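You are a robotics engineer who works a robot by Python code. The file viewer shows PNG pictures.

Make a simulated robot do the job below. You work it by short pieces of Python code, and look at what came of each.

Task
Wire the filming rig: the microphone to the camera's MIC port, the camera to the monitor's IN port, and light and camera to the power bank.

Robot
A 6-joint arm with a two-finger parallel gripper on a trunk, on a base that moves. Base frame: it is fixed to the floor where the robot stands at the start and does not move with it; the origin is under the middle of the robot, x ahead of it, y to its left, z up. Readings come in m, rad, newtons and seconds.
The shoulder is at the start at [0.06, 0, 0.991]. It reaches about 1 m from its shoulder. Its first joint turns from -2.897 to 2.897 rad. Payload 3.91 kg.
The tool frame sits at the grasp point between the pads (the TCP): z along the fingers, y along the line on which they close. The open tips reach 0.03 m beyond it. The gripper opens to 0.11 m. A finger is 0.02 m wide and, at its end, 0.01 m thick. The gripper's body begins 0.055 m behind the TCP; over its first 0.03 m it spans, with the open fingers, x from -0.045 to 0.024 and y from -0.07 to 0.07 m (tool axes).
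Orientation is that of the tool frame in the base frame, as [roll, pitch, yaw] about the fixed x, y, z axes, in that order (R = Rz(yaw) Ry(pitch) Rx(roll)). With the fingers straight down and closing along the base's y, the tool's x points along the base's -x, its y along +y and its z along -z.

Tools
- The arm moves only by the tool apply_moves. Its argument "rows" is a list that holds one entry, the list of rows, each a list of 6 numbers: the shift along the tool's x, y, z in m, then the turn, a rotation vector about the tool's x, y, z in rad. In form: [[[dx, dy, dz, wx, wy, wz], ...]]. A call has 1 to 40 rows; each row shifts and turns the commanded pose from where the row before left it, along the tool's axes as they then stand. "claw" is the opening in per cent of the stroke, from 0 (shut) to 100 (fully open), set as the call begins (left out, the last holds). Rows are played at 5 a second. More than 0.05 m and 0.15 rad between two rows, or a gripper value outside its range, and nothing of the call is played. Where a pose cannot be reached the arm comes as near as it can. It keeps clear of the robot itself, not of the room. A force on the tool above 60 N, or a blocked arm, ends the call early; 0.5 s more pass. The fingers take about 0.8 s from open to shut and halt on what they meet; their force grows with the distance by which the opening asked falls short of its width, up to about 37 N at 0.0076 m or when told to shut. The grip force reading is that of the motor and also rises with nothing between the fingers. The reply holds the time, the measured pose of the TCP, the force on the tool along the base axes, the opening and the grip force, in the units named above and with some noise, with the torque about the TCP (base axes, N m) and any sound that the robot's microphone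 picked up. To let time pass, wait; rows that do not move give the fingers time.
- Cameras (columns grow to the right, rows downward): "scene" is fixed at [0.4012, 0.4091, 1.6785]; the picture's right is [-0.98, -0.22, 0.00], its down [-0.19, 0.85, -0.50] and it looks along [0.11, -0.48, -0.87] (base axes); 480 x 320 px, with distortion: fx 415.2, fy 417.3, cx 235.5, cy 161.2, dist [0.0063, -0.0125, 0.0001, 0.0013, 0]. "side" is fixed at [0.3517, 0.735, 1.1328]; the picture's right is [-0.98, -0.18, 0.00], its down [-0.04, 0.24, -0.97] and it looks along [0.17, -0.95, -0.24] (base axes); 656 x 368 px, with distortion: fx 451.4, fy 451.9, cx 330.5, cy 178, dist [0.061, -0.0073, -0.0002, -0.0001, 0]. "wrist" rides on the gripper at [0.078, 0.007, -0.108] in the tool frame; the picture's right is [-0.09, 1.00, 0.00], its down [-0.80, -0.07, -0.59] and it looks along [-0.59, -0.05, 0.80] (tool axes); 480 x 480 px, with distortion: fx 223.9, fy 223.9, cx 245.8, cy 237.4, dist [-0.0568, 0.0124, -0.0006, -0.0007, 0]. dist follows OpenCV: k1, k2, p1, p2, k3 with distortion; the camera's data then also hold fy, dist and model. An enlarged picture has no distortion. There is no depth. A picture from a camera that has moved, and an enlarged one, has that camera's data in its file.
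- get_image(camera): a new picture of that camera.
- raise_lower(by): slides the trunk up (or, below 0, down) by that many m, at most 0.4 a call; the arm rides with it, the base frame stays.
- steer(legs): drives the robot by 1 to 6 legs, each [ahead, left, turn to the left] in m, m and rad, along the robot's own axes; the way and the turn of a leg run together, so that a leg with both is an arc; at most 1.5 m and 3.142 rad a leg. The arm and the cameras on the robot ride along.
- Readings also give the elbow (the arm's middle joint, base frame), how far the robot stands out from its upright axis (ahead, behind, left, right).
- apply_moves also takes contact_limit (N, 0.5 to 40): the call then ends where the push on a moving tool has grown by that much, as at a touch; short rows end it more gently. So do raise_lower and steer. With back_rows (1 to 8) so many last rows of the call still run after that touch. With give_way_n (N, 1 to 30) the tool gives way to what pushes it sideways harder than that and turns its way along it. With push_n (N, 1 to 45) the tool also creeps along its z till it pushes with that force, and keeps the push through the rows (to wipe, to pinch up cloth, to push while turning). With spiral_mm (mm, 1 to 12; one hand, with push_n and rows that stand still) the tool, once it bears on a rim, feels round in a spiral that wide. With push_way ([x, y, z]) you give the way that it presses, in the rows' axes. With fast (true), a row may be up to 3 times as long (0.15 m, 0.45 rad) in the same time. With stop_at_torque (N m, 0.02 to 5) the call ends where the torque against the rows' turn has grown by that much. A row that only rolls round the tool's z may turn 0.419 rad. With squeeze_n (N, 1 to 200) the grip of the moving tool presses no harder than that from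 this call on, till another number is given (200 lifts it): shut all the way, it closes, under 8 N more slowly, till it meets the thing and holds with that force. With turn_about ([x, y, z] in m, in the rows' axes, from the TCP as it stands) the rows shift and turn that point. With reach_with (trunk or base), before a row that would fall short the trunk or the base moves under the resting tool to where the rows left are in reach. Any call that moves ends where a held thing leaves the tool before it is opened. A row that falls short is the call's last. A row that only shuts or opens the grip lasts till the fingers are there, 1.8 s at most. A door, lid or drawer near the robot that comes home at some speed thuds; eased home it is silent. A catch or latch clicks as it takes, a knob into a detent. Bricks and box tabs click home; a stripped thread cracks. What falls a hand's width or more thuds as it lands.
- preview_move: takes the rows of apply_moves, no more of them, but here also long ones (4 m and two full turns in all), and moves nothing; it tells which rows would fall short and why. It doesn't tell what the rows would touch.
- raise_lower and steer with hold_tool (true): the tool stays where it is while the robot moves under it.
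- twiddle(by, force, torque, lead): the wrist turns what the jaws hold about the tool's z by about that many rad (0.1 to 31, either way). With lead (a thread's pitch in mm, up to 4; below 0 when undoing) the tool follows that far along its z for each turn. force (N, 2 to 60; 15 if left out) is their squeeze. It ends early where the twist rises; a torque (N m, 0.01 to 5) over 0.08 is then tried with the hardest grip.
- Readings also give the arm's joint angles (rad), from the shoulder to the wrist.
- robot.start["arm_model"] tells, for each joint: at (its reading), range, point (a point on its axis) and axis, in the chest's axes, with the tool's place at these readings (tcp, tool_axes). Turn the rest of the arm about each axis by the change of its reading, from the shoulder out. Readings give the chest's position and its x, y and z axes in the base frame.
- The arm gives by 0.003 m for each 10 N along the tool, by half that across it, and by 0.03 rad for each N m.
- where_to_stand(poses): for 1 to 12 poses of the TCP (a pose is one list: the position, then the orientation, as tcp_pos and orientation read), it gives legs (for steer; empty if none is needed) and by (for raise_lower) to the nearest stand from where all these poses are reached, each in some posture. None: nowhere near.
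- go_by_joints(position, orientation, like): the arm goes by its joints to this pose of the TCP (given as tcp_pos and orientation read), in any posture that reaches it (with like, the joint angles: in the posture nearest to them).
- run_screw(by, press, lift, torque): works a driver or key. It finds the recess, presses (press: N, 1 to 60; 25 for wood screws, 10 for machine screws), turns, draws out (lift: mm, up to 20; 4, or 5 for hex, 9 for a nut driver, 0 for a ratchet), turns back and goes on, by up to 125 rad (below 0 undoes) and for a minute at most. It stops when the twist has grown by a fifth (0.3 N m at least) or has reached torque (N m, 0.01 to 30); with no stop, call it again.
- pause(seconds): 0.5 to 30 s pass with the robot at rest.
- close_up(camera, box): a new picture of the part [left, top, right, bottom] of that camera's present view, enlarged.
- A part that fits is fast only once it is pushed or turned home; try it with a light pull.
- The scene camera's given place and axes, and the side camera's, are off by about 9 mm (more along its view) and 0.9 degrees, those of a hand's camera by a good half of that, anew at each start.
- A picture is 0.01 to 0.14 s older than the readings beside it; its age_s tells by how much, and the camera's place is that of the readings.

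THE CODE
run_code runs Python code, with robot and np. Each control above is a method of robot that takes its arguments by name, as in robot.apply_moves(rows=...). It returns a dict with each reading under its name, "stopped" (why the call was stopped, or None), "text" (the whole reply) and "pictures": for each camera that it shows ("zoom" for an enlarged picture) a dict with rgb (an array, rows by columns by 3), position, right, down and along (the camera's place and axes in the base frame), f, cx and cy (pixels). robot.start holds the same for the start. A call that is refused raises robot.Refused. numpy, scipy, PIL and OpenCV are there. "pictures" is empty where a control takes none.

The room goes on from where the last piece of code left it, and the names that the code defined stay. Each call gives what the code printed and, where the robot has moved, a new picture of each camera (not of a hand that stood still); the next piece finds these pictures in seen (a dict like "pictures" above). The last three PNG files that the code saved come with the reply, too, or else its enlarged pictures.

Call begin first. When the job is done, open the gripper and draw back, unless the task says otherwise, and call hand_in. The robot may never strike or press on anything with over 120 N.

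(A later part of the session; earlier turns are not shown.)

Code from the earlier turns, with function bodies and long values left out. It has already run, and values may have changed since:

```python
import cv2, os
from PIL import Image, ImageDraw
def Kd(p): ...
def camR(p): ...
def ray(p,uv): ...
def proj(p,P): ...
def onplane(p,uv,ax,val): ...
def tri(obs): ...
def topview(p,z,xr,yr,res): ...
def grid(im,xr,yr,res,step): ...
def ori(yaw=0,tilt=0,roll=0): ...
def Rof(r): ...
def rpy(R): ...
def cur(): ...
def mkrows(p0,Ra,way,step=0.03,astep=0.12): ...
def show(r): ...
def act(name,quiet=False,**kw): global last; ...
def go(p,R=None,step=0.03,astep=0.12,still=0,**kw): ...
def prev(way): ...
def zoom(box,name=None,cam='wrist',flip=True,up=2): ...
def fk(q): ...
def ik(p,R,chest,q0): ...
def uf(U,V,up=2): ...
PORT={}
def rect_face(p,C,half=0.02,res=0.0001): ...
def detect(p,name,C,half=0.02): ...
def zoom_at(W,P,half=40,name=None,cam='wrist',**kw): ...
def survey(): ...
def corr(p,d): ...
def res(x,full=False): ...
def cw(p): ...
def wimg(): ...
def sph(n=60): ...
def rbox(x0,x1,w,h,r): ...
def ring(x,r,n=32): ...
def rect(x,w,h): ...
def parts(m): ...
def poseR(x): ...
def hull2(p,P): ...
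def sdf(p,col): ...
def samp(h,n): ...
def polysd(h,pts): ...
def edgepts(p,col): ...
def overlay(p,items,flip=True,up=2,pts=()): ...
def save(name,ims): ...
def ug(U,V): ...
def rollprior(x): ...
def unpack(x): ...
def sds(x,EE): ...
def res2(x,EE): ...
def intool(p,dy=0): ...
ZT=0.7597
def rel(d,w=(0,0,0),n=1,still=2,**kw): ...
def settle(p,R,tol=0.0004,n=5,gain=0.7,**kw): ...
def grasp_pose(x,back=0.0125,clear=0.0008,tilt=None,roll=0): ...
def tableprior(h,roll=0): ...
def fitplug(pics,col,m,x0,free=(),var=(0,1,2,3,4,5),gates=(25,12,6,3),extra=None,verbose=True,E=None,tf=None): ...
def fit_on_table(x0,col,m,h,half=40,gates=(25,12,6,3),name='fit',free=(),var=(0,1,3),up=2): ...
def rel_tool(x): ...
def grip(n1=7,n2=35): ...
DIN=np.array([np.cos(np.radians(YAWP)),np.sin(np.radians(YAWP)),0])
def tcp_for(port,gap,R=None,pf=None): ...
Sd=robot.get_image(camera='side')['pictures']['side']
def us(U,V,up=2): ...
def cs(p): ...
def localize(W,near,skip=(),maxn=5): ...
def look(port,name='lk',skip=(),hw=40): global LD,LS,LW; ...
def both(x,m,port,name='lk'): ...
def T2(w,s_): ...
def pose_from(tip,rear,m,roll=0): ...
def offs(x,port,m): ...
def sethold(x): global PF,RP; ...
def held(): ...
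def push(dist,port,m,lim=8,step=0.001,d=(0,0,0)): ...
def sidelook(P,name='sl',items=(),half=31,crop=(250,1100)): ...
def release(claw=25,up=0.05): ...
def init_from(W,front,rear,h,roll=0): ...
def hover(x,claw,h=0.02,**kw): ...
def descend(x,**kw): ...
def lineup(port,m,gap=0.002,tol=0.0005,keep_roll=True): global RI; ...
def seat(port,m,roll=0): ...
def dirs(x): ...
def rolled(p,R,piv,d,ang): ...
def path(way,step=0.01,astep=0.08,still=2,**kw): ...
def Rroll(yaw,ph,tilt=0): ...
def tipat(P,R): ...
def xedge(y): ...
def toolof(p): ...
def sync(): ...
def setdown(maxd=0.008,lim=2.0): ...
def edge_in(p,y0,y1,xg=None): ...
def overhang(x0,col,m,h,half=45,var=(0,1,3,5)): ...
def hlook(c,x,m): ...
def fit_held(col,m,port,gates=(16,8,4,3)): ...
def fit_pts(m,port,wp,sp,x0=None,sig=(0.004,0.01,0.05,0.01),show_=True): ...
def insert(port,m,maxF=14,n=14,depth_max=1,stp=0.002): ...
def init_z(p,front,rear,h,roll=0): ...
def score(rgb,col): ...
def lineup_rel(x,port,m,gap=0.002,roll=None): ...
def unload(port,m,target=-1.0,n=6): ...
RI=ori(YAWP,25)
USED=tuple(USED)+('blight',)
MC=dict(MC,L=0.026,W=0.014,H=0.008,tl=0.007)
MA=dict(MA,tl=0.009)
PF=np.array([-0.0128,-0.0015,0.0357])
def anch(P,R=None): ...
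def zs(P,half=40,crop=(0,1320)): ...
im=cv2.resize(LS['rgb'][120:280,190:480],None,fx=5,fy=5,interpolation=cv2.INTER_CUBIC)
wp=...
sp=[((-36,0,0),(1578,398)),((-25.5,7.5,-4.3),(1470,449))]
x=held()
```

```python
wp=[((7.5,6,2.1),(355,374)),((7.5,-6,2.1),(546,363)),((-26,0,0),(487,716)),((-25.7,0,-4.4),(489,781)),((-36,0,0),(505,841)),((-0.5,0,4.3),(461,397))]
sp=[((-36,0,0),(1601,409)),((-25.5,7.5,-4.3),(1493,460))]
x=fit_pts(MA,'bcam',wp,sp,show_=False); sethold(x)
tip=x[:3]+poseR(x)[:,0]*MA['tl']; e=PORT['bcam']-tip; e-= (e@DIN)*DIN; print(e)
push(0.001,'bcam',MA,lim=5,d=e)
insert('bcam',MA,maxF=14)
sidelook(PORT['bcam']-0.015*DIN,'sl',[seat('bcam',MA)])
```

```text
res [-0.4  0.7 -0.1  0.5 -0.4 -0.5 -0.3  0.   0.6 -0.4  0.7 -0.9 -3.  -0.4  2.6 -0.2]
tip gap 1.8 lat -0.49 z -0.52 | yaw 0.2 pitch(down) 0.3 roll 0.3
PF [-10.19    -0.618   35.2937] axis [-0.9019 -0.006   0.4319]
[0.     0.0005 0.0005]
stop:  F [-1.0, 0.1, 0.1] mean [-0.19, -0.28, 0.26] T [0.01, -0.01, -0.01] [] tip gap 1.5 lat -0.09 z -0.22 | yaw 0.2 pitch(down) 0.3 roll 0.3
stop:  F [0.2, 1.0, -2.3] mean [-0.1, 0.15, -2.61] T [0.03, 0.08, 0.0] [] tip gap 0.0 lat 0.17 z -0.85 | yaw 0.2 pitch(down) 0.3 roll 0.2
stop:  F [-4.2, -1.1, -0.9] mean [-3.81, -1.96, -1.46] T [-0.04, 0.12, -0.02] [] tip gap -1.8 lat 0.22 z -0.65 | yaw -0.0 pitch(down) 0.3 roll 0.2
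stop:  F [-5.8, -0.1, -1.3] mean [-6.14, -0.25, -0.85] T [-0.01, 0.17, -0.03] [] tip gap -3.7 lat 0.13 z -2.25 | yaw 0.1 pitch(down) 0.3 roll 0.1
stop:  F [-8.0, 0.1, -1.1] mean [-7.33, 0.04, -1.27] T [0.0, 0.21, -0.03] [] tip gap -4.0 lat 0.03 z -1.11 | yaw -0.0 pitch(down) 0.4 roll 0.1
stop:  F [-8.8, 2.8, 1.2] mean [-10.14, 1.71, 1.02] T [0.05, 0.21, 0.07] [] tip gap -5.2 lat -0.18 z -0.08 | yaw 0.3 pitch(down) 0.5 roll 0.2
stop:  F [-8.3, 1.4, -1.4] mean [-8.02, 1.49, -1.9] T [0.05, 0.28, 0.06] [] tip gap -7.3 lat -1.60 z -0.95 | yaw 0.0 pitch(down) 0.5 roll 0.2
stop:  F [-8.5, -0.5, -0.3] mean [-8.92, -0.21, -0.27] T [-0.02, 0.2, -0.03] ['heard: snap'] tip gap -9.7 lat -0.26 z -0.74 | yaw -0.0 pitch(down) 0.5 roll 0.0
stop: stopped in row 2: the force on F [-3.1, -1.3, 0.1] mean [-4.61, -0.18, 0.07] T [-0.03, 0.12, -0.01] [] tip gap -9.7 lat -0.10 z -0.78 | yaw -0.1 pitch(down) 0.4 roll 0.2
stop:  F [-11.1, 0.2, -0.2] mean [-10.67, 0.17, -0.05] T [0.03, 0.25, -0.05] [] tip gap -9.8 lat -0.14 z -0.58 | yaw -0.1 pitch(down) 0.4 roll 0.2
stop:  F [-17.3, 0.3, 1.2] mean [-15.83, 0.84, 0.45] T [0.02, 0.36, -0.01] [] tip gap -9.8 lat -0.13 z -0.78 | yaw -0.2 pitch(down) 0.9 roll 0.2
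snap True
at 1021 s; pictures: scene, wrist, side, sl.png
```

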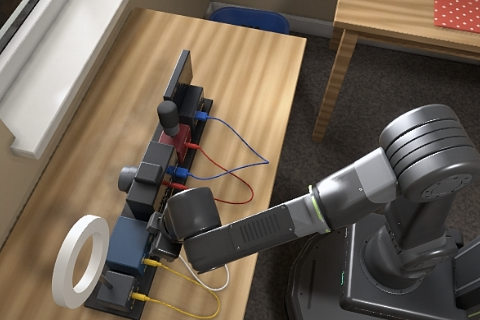

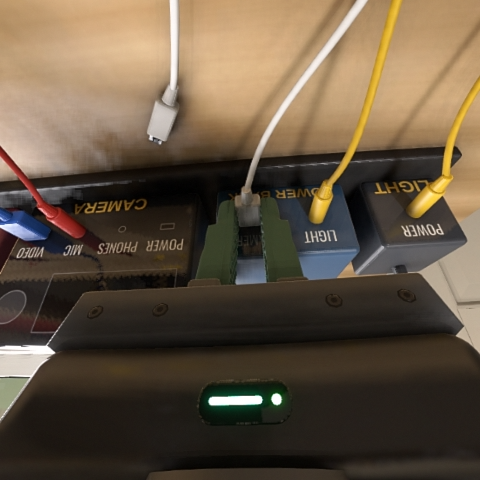

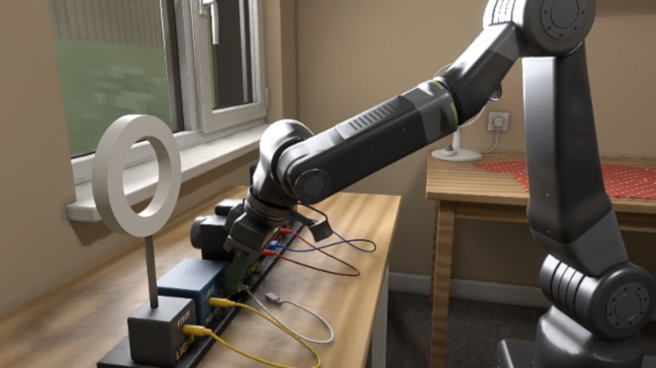

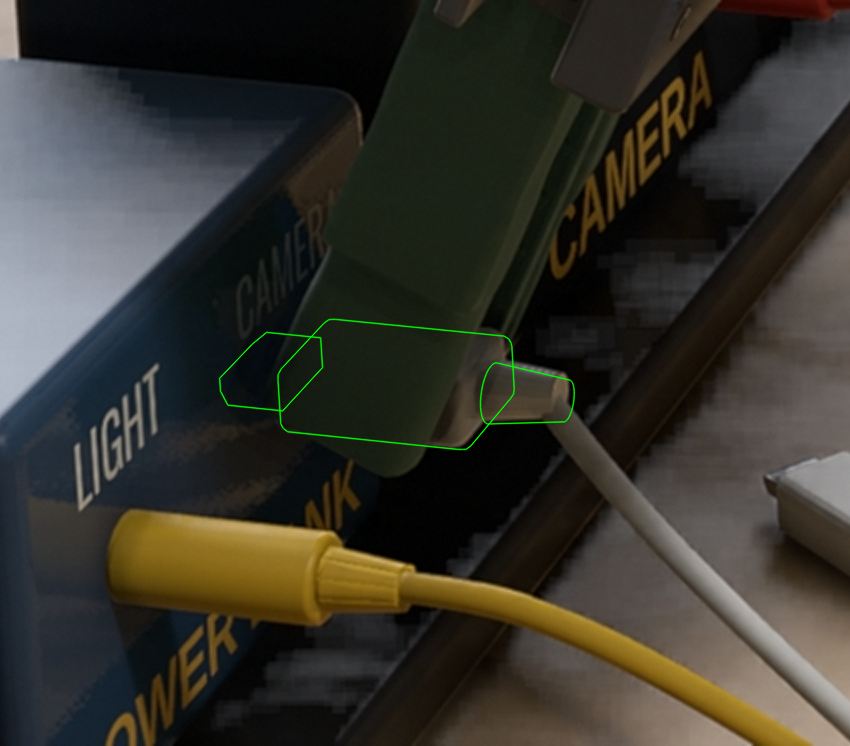

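```python
unload('bcam',MA); release(claw=25,up=0.05); USED=USED+('bcam',)
sidelook(PORT['bcam']-0.015*DIN,'sl',[seat('bcam',MA)])
ps=cs(zoom_at(cs(Sd),[0.56,0.085,ZT],25,cam='side')); save('zs',[overlay(ps,[],flip=False)])
```

```text
unloaded [-1.56, -1.29, -0.42]
t 1027.3 p [0.6025, 0.1363, 0.8318] o [-3.128, 0.445, 3.125] F [-0.1, 0.0, -0.1] T [0.0, 0.03, 0.04] w 0.0279 ff 0.1 stop None
t 1029.2 p [0.5781, 0.1373, 0.8756] o [-3.128, 0.445, 3.125] F [-0.7, -0.1, -0.2] T [0.05, 0.0, -0.01] w 0.0279 ff 0.1 stop None
at 1029 s; pictures: scene, wrist, side, sl.png, zs.png
```

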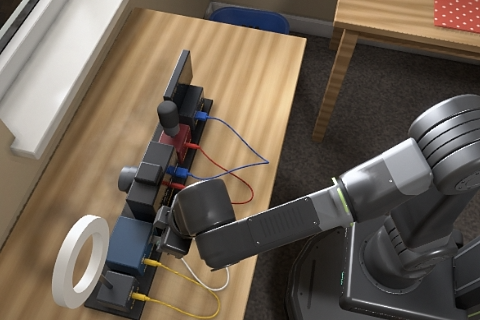

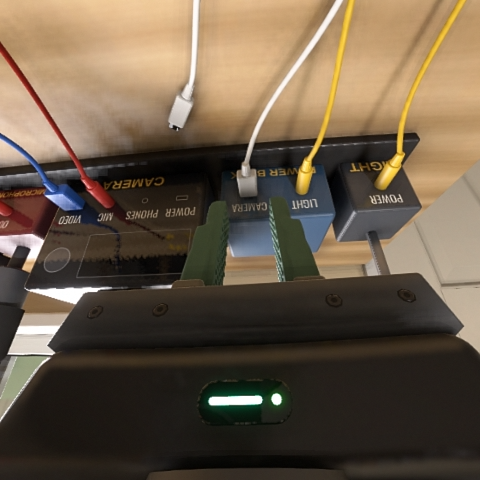

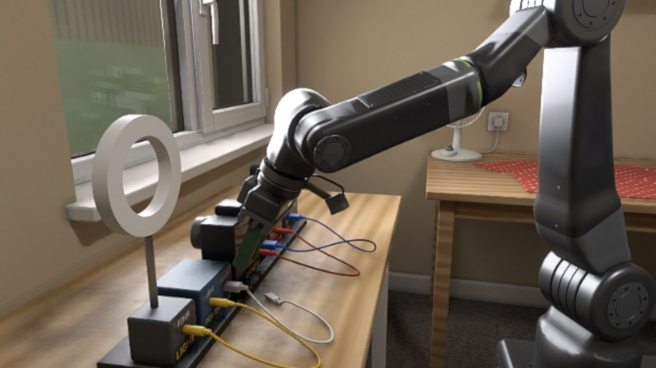

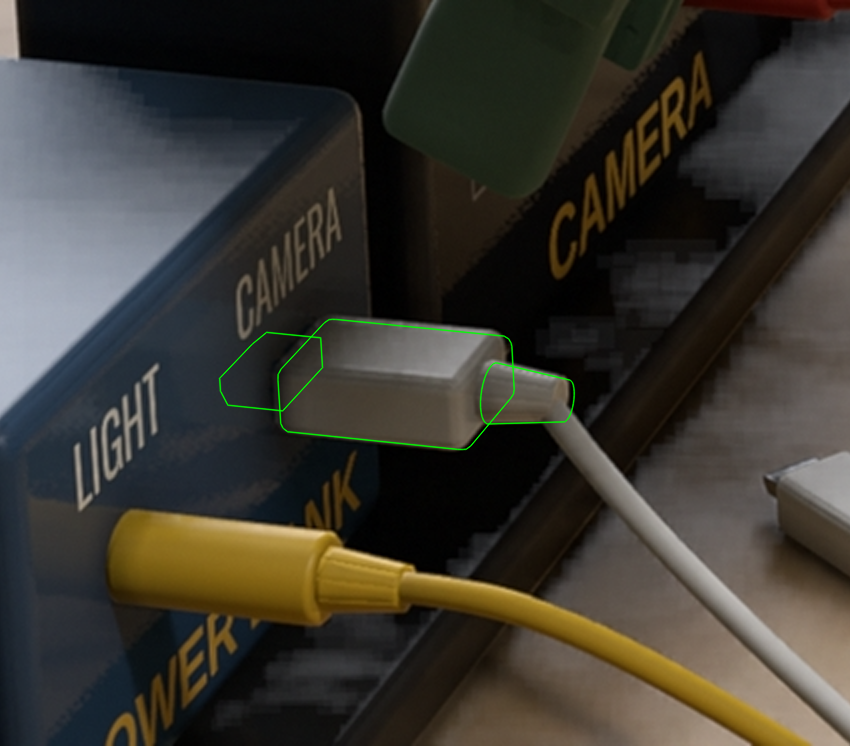

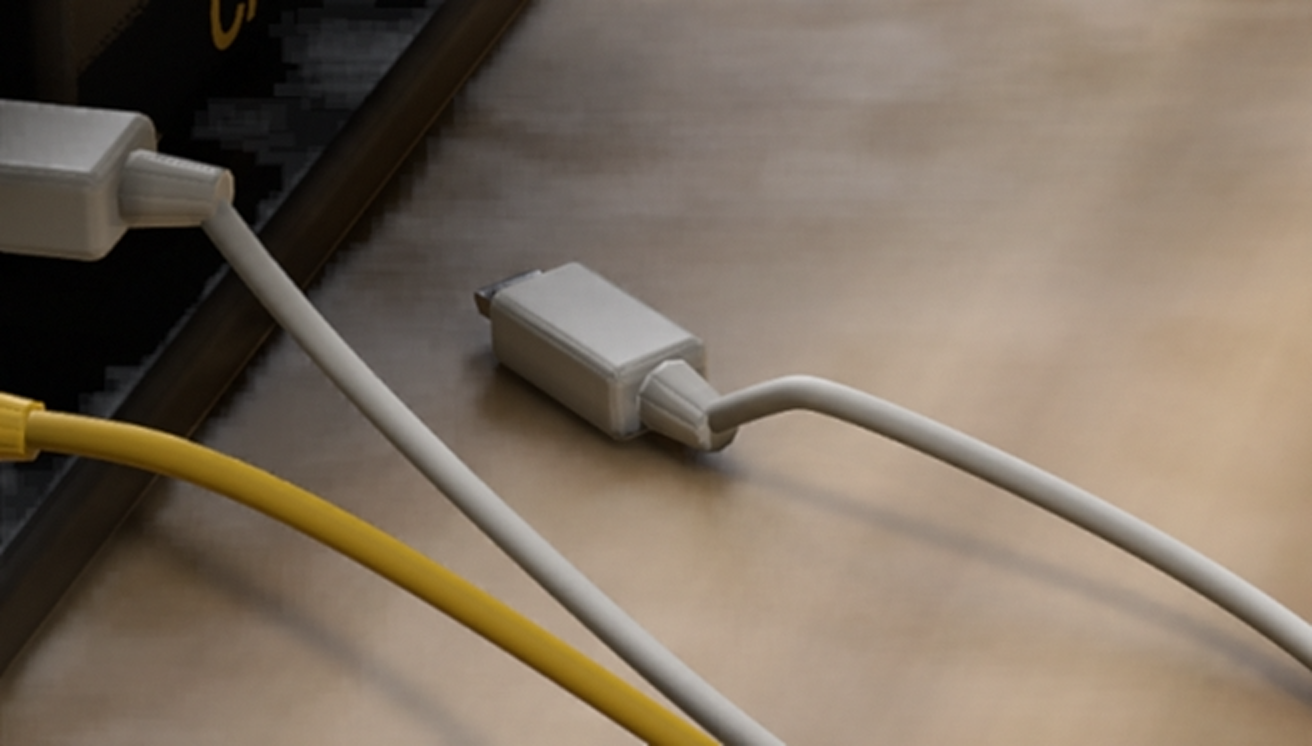

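```python
W=wimg()
# top-face front/rear midpoints from side zoom
f_=onplane(ps,us(535,279),2,ZT+0.008); r_=onplane(ps,us(662,358),2,ZT+0.008); d=f_-r_
print(f_,np.degrees(np.arctan2(d[1],d[0])),np.linalg.norm(d))
xc=np.r_[f_[:2],ZT+0.004,np.arctan2(d[1],d[0]),0,0]
pz=cw(zoom_at(cw(W),xc[:3]-0.012*poseR(xc)[:,0],40))
xc,mc=fitplug([pz,ps],'white',MC,xc,var=(0,1,3),gates=(12,6,3))
save('fit0',[overlay(pz,[(xc,mc)]),overlay(ps,[(xc,mc)],flip=False)[:,300:1000]])
pg,Rg=grasp_pose(xc,back=0.0138,tilt=25)
prev([(pg+[0,0,0.07],Rg),(pg,Rg)])
path([(pg+[0,0,0.07],Rg)],step=0.012,astep=0.08,claw=22)
go(pg+[0,0,0.014],Rg,step=0.008,still=3,contact_limit=4)
hlook(xc[:3]-0.012*poseR(xc)[:,0],xc,MC)
```

```text
[0.5758 0.0802 0.7677] -37.23388580103554 0.024142034309256988
pos [0.5768 0.0795 0.7637] ypr [-39.3   0.    0. ] n [168, 30] med 0.74 {}
every row is in reach
t 1031.5 p [0.5595, 0.0949, 0.8618] o [3.139, 0.438, 2.454] F [0.0, -0.2, -0.5] T [-0.01, -0.03, -0.01] w 0.0239 ff 0.1 stop None
t 1034.5 p [0.5546, 0.0981, 0.8059] o [3.139, 0.438, 2.456] F [0.3, -0.2, -0.2] T [-0.01, 0.01, 0.0] w 0.0239 ff 0.0 stop None
at 1035 s; pictures: scene, wrist, side, fit0.png, sl.png
```

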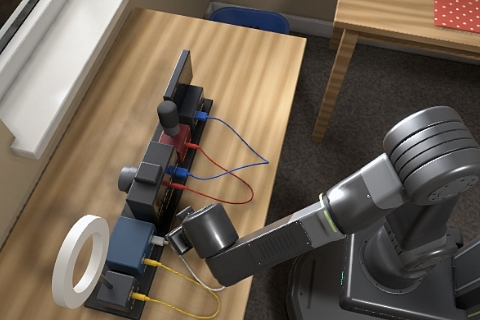

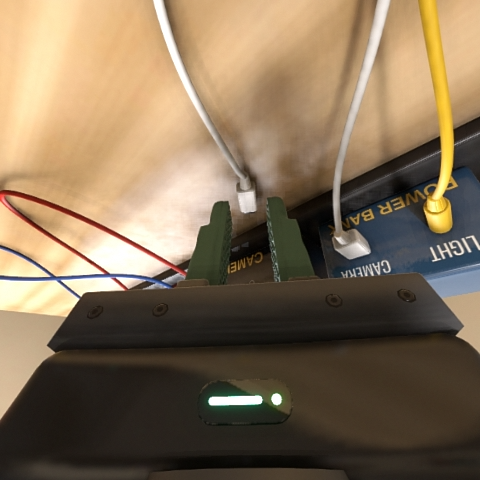

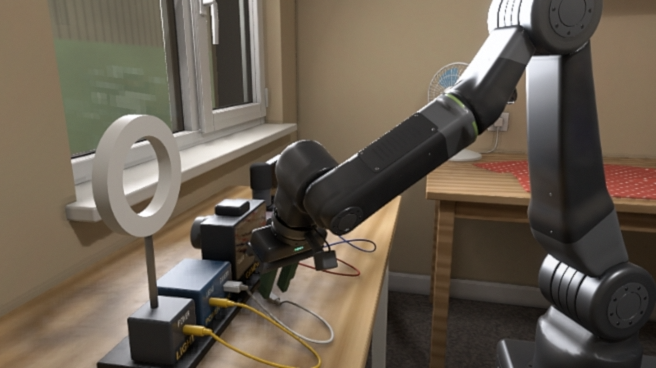

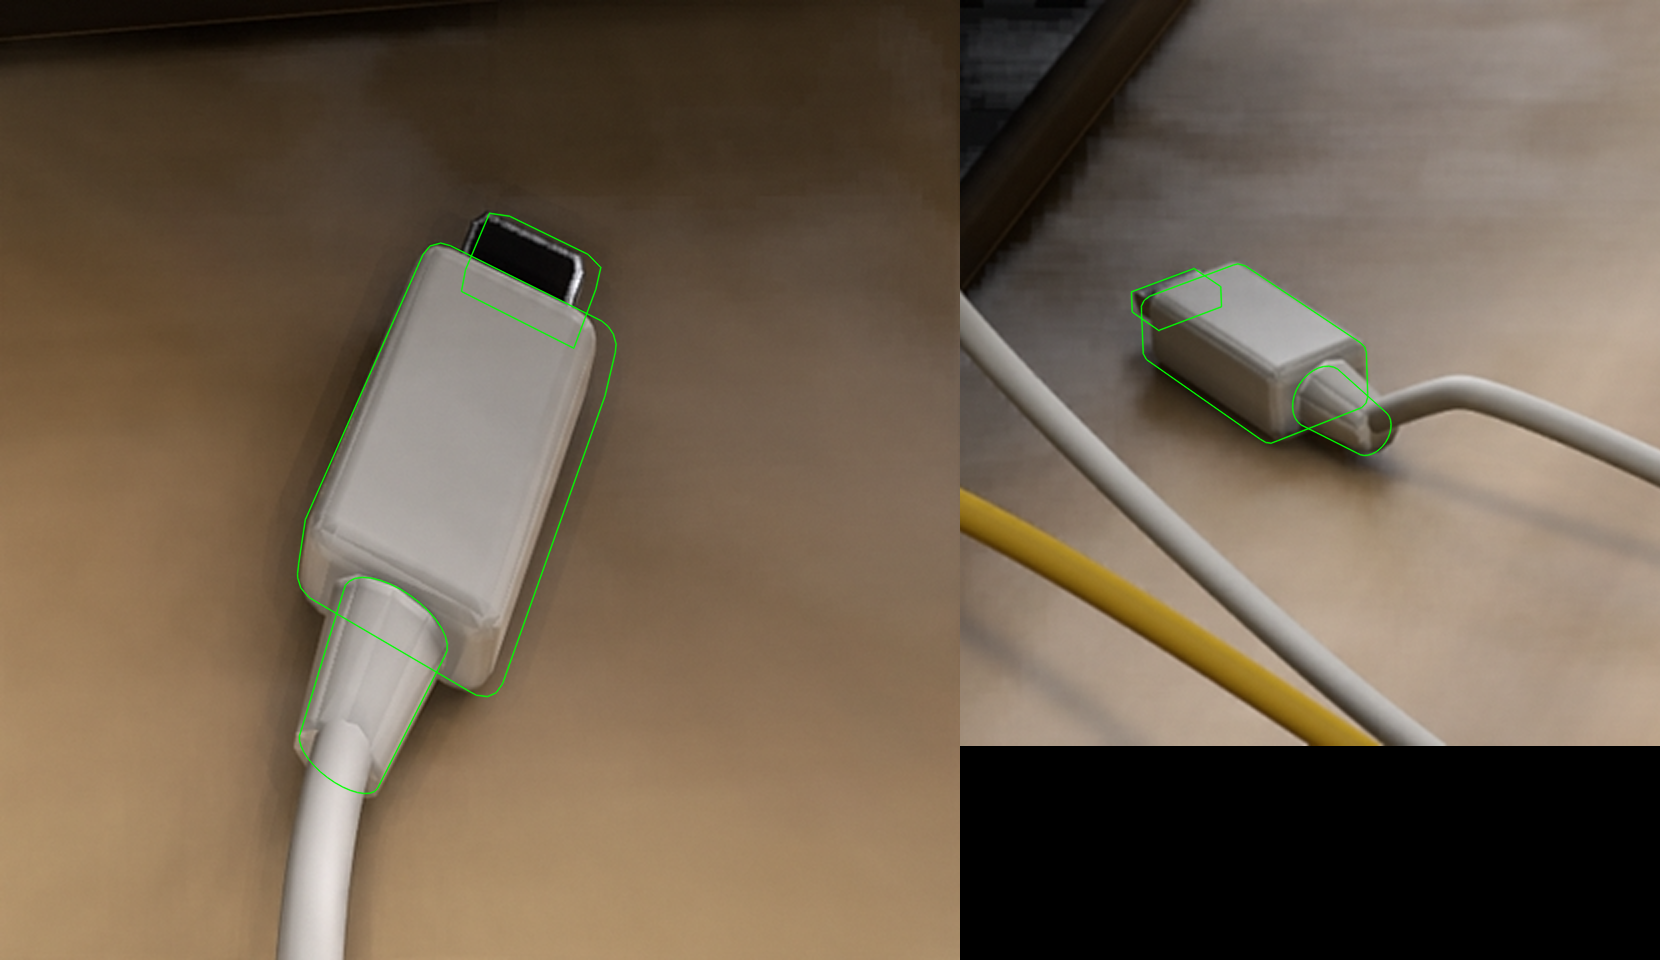

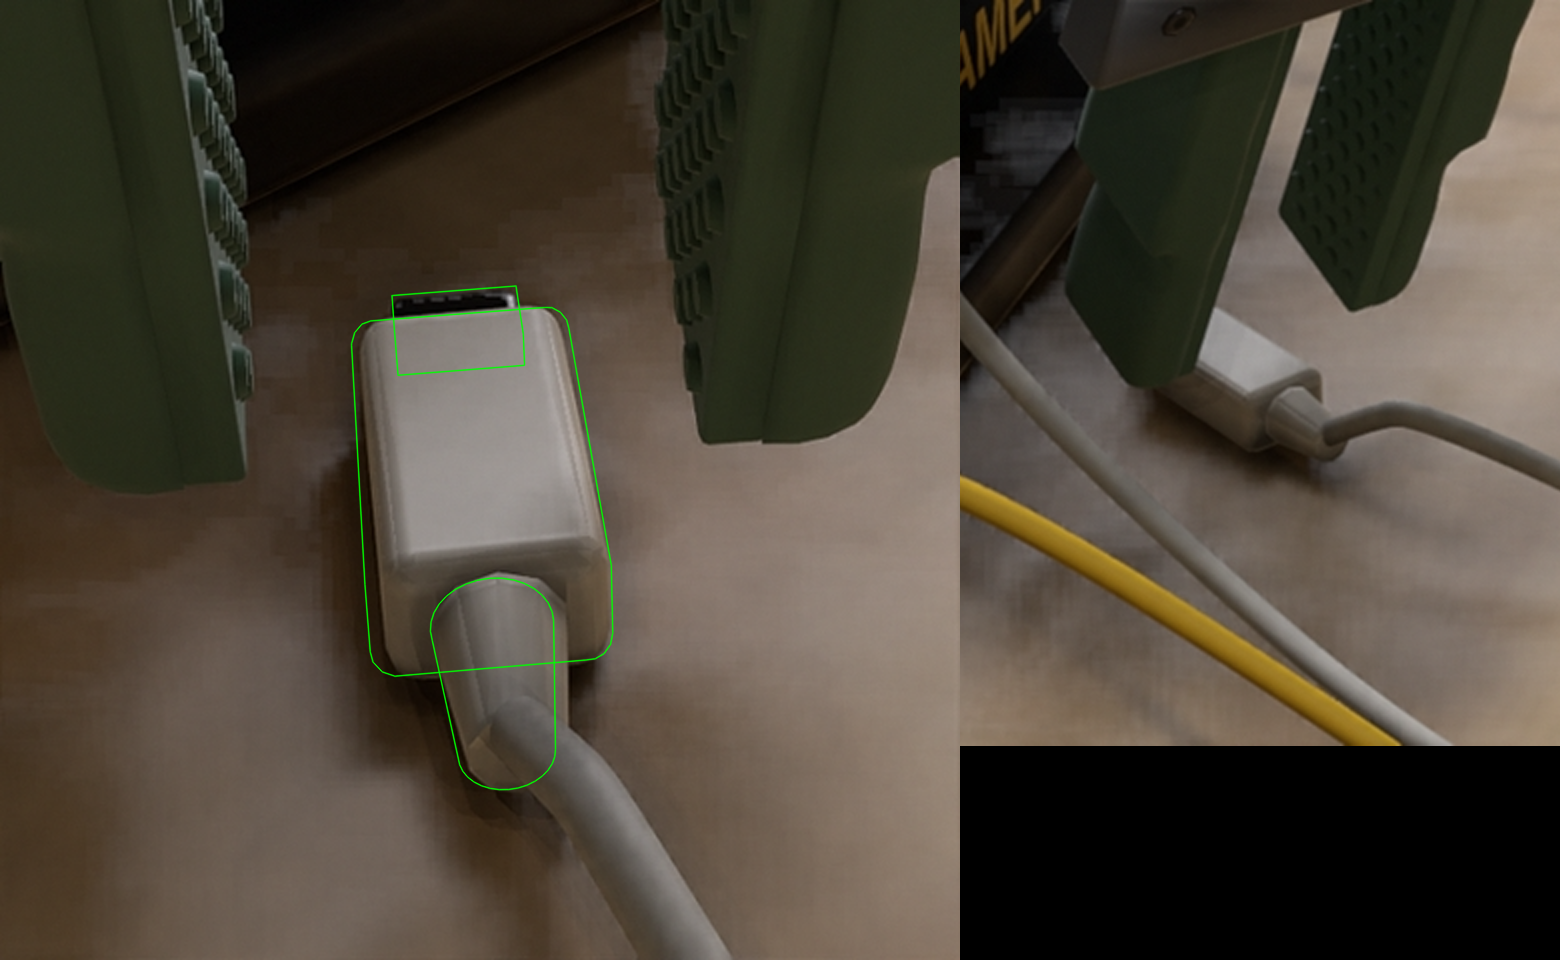

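```python
MC=dict(MC,W=0.013,r1=0.0037,r2=0.0027); xc[3]=np.radians(-38.2); xc[:2]+=[0.0001,0.0003]
if descend(xc,back=0.0138,tilt=25):
    grip(); sethold(xc)
    rel([0,0,0.02],n=4,contact_limit=8)
    x=held(); hlook(x[:3]-0.012*poseR(x)[:,0],x,MC)
```

```text
t 1036.0 p [0.5557, 0.0951, 0.7948] o [3.142, 0.438, 2.472] F [-1.1, 0.2, -0.7] T [0.0, 0.02, 0.02] w 0.0239 ff 0.0 stop None
settled 3 err mm [-0.9 -0.2  0.8] deg [0.31 0.   0.12]
t 1039.5 p [0.5552, 0.096, 0.7927] o [3.137, 0.433, 2.475] F [-0.3, -0.2, 0.4] T [-0.03, 0.05, -0.01] w 0.0235 ff 0.1 stop None
t 1041.7 p [0.555, 0.0961, 0.7926] o [-3.139, 0.436, 2.479] F [0.7, 0.5, 1.3] T [-0.03, -0.04, 0.01] w 0.0125 ff 7.5 stop None
t 1042.4 p [0.5548, 0.0964, 0.7926] o [-3.139, 0.436, 2.479] F [0.1, -0.5, 2.6] T [0.04, -0.07, -0.01] w 0.0121 ff 36.4 stop None
PF [-12.8234   0.6437  37.8556] axis [-0.9064 -0.003   0.4223]
t 1043.8 p [0.5559, 0.0954, 0.8112] o [-3.137, 0.434, 2.479] F [-0.4, -0.4, 0.4] T [0.01, -0.04, -0.04] w 0.0121 ff 37.4 stop None
at 1044 s; pictures: scene, wrist, side, sl.png
```

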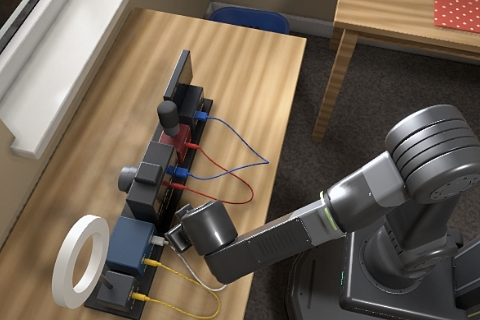

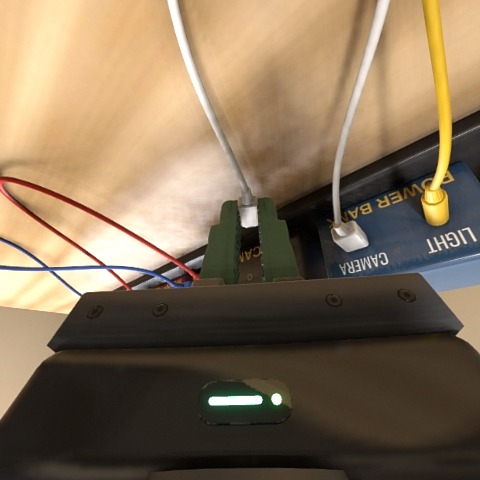

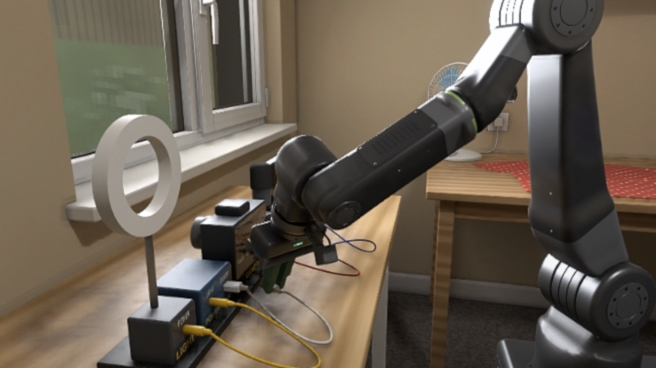

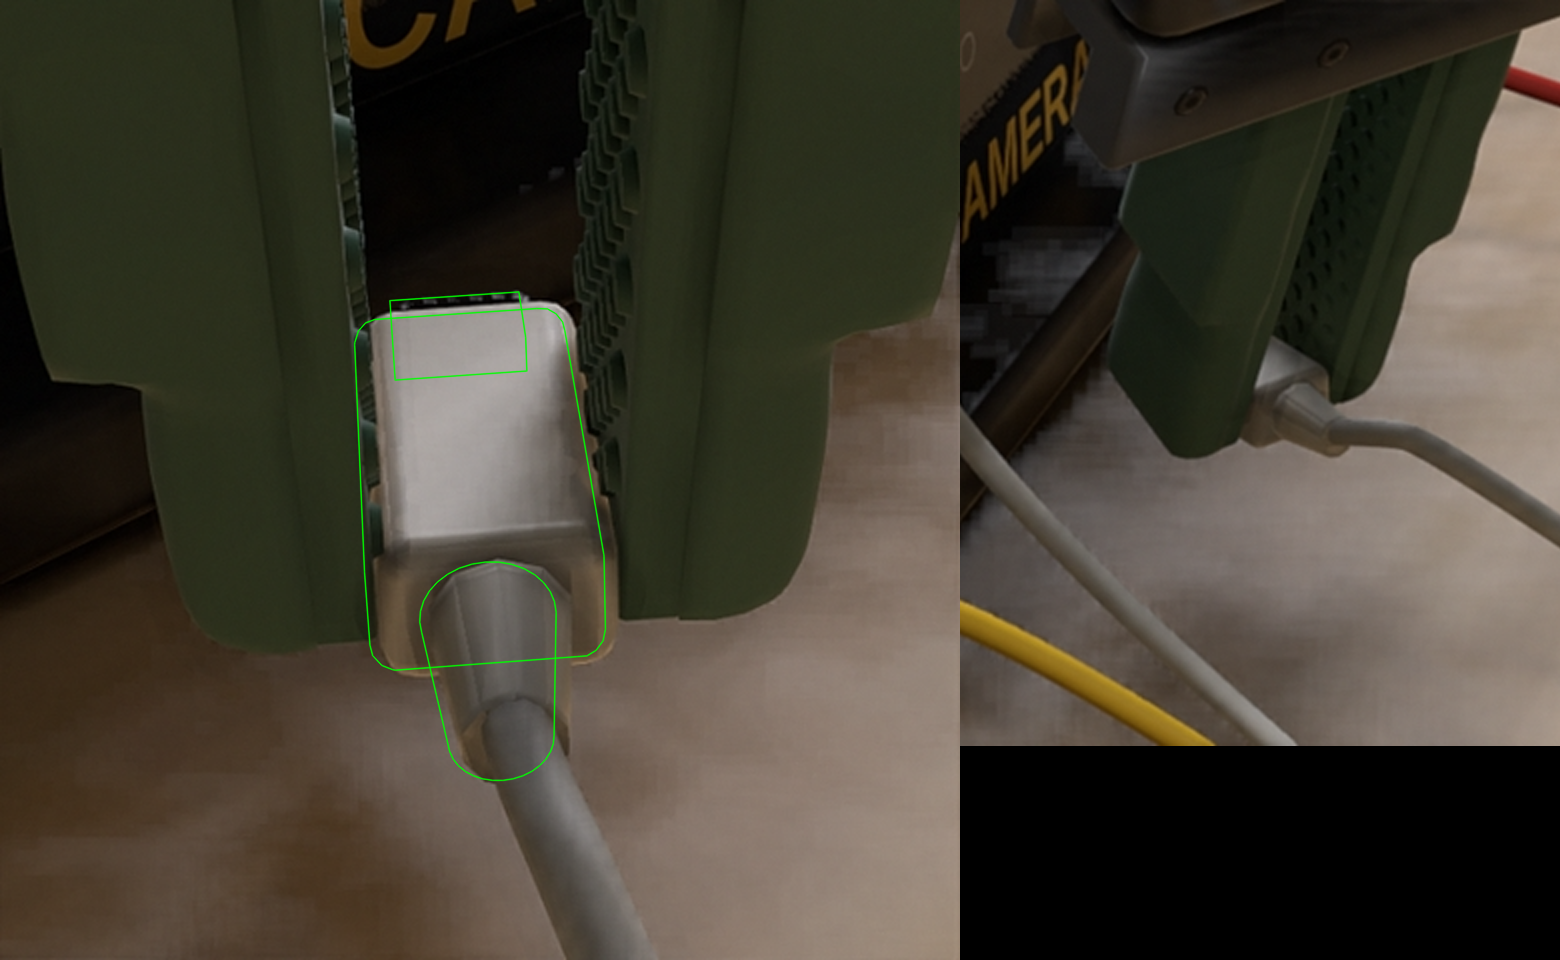

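```python
PF=PF+np.array([0,-0.0006,0])
path([(tcp_for('cpow',0.045)+[0,0.003,0.003],RI)],step=0.005,astep=0.05,still=1,contact_limit=6)
path([(tcp_for('cpow',0.018),RI)],step=0.004,still=3,contact_limit=6)
look('cpow',skip=USED); x=held(); offs(x,'cpow',MC); both(x,MC,'cpow')
def bright(name='zz'):
    im=cv2.resize(LS['rgb'][120:280,190:480],None,fx=5,fy=5,interpolation=cv2.INTER_CUBIC)
    Image.fromarray((255*(im/255.)**0.6).astype(np.uint8)).save(name+'.png')
bright()
```

```text
t 1046.8 p [0.5519, 0.0767, 0.836] o [3.137, 0.437, 3.112] F [-0.9, -0.2, -0.5] T [-0.02, 0.0, 0.01] w 0.0121 ff 37.2 stop None
t 1049.0 p [0.5772, 0.0764, 0.8334] o [3.137, 0.437, 3.112] F [0.0, -0.1, -0.7] T [-0.01, 0.02, 0.02] w 0.0121 ff 37.0 stop None
loc ['cpow'] [ 0.1  0.5  0.  -0.5  0.1  0. ] res 0.1
tip gap 11.9 lat 1.86 z -0.26 | yaw -0.3 pitch(down) -0.1 roll 0.4
at 1049 s; pictures: scene, wrist, side, lk.png, zz.png
```

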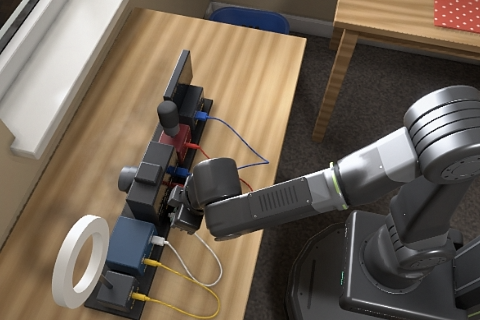

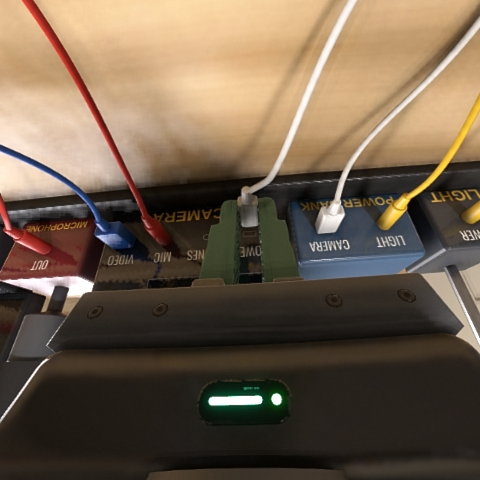

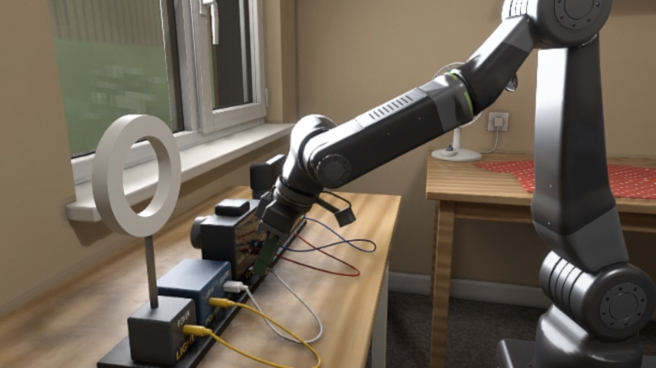

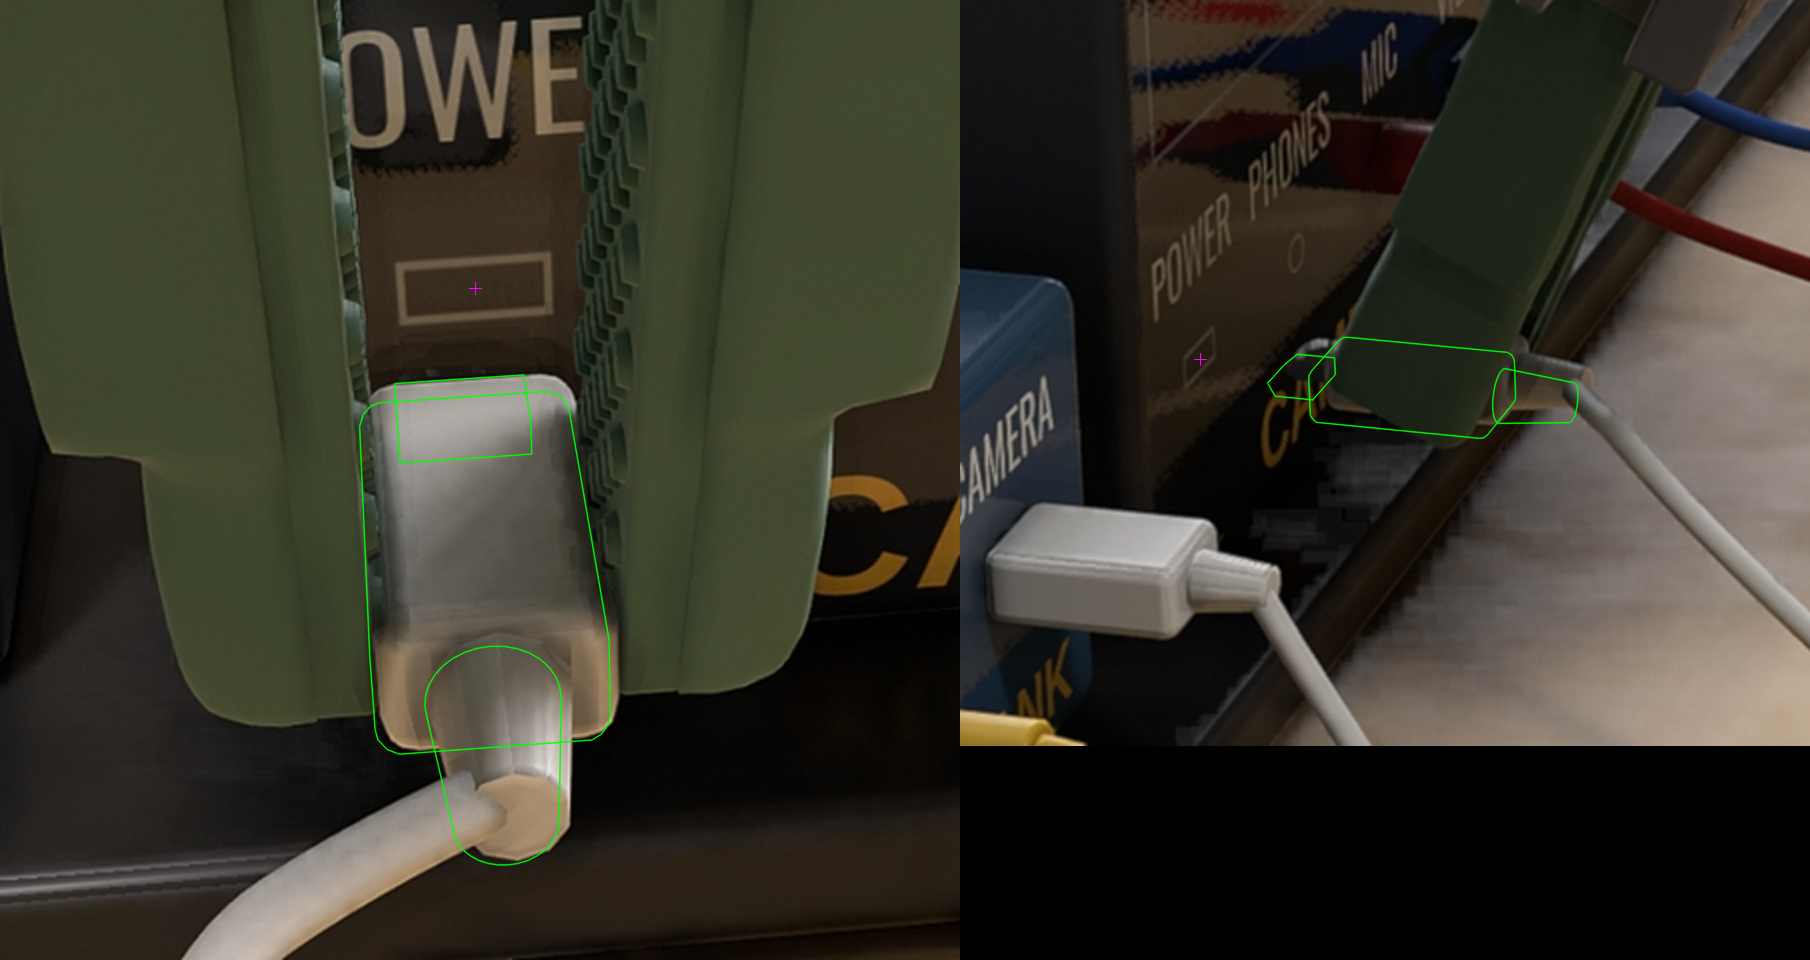

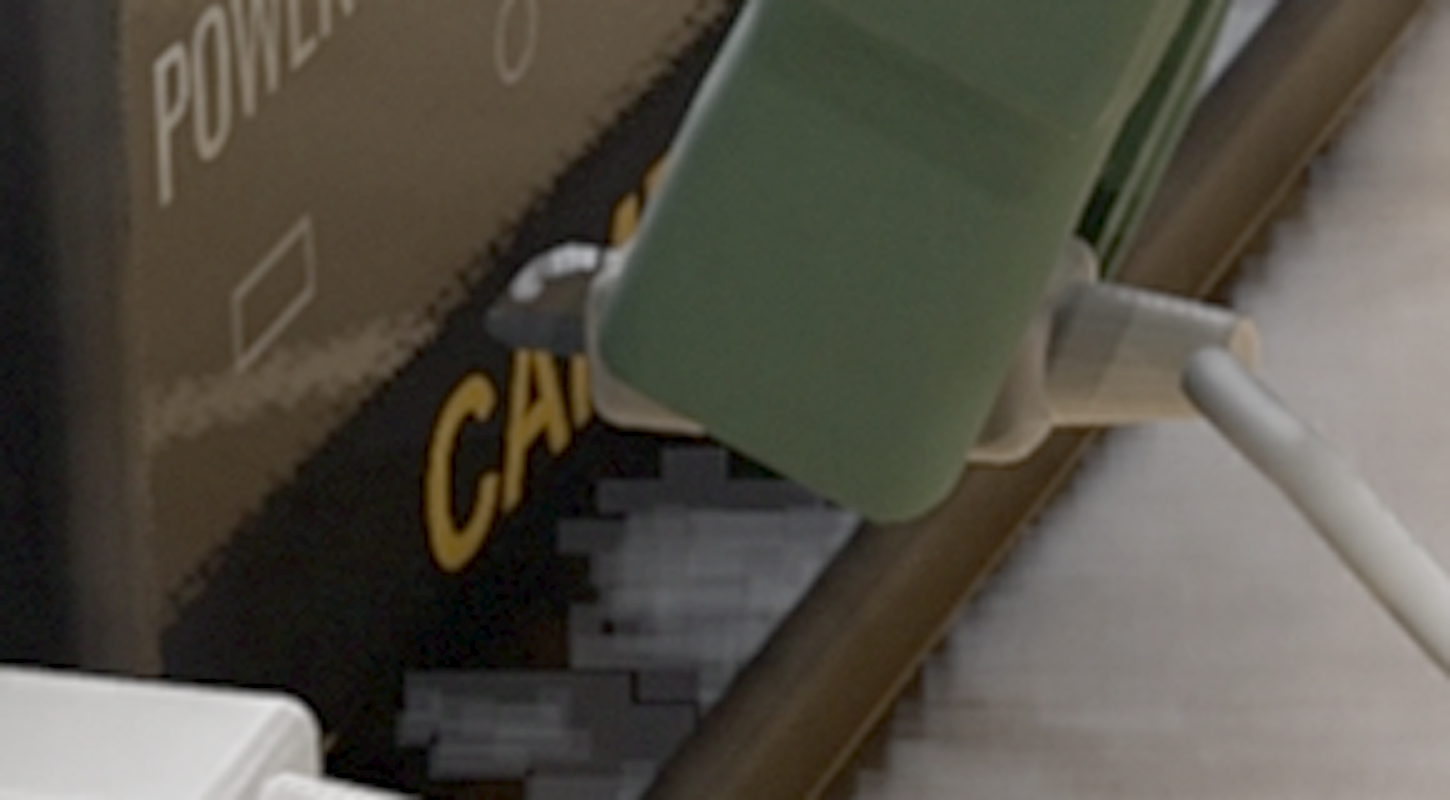

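```python
def bz(u,v): return (2*(190+u/5)+710,2*(120+v/5))
wp=[((-26,0,0),(498,686)),((-25.7,0,-3.9),(500,743)),((-36,0,0),(516,815)),((-0.5,0,3.8),(473,379))]
sp=[((7,3.2,0),bz(485,320)),((-0.4,6.1,-3.6),bz(598,420)),((-25.3,5.8,-4),bz(1010,462)),((-36,0,0),bz(1238,365))]
x=fit_pts(MC,'cpow',wp,sp,show_=False); both(x,MC,'cpow','lk0')
lineup_rel(x,'cpow',MC,gap=0.0025,roll=0)
look('cpow',skip=USED); x=held(); both(x,MC,'cpow'); bright()
```

```text
res [-0.5 -0.9 -0.6 -0.3  1.   0.5  0.1 -0.5 -1.2  0.4 -2.2 -1.   2.4 -0.3  0.3 -0. ]
tip gap 14.0 lat 1.20 z 1.84 | yaw -0.8 pitch(down) 0.5 roll 0.3
PF [-11.8129  -0.5455  34.9916] axis [-0.9026 -0.0126  0.4303]
tip gap 2.7 lat -0.02 z -0.09 | yaw 0.3 pitch(down) -0.0 roll -0.2
loc ['phones'] [-0.3  0.4 -0.  -0.4 -0.3 -0.1] res 0.0
at 1051 s; pictures: scene, wrist, side, lk0.png, lk.png, zz.png
```

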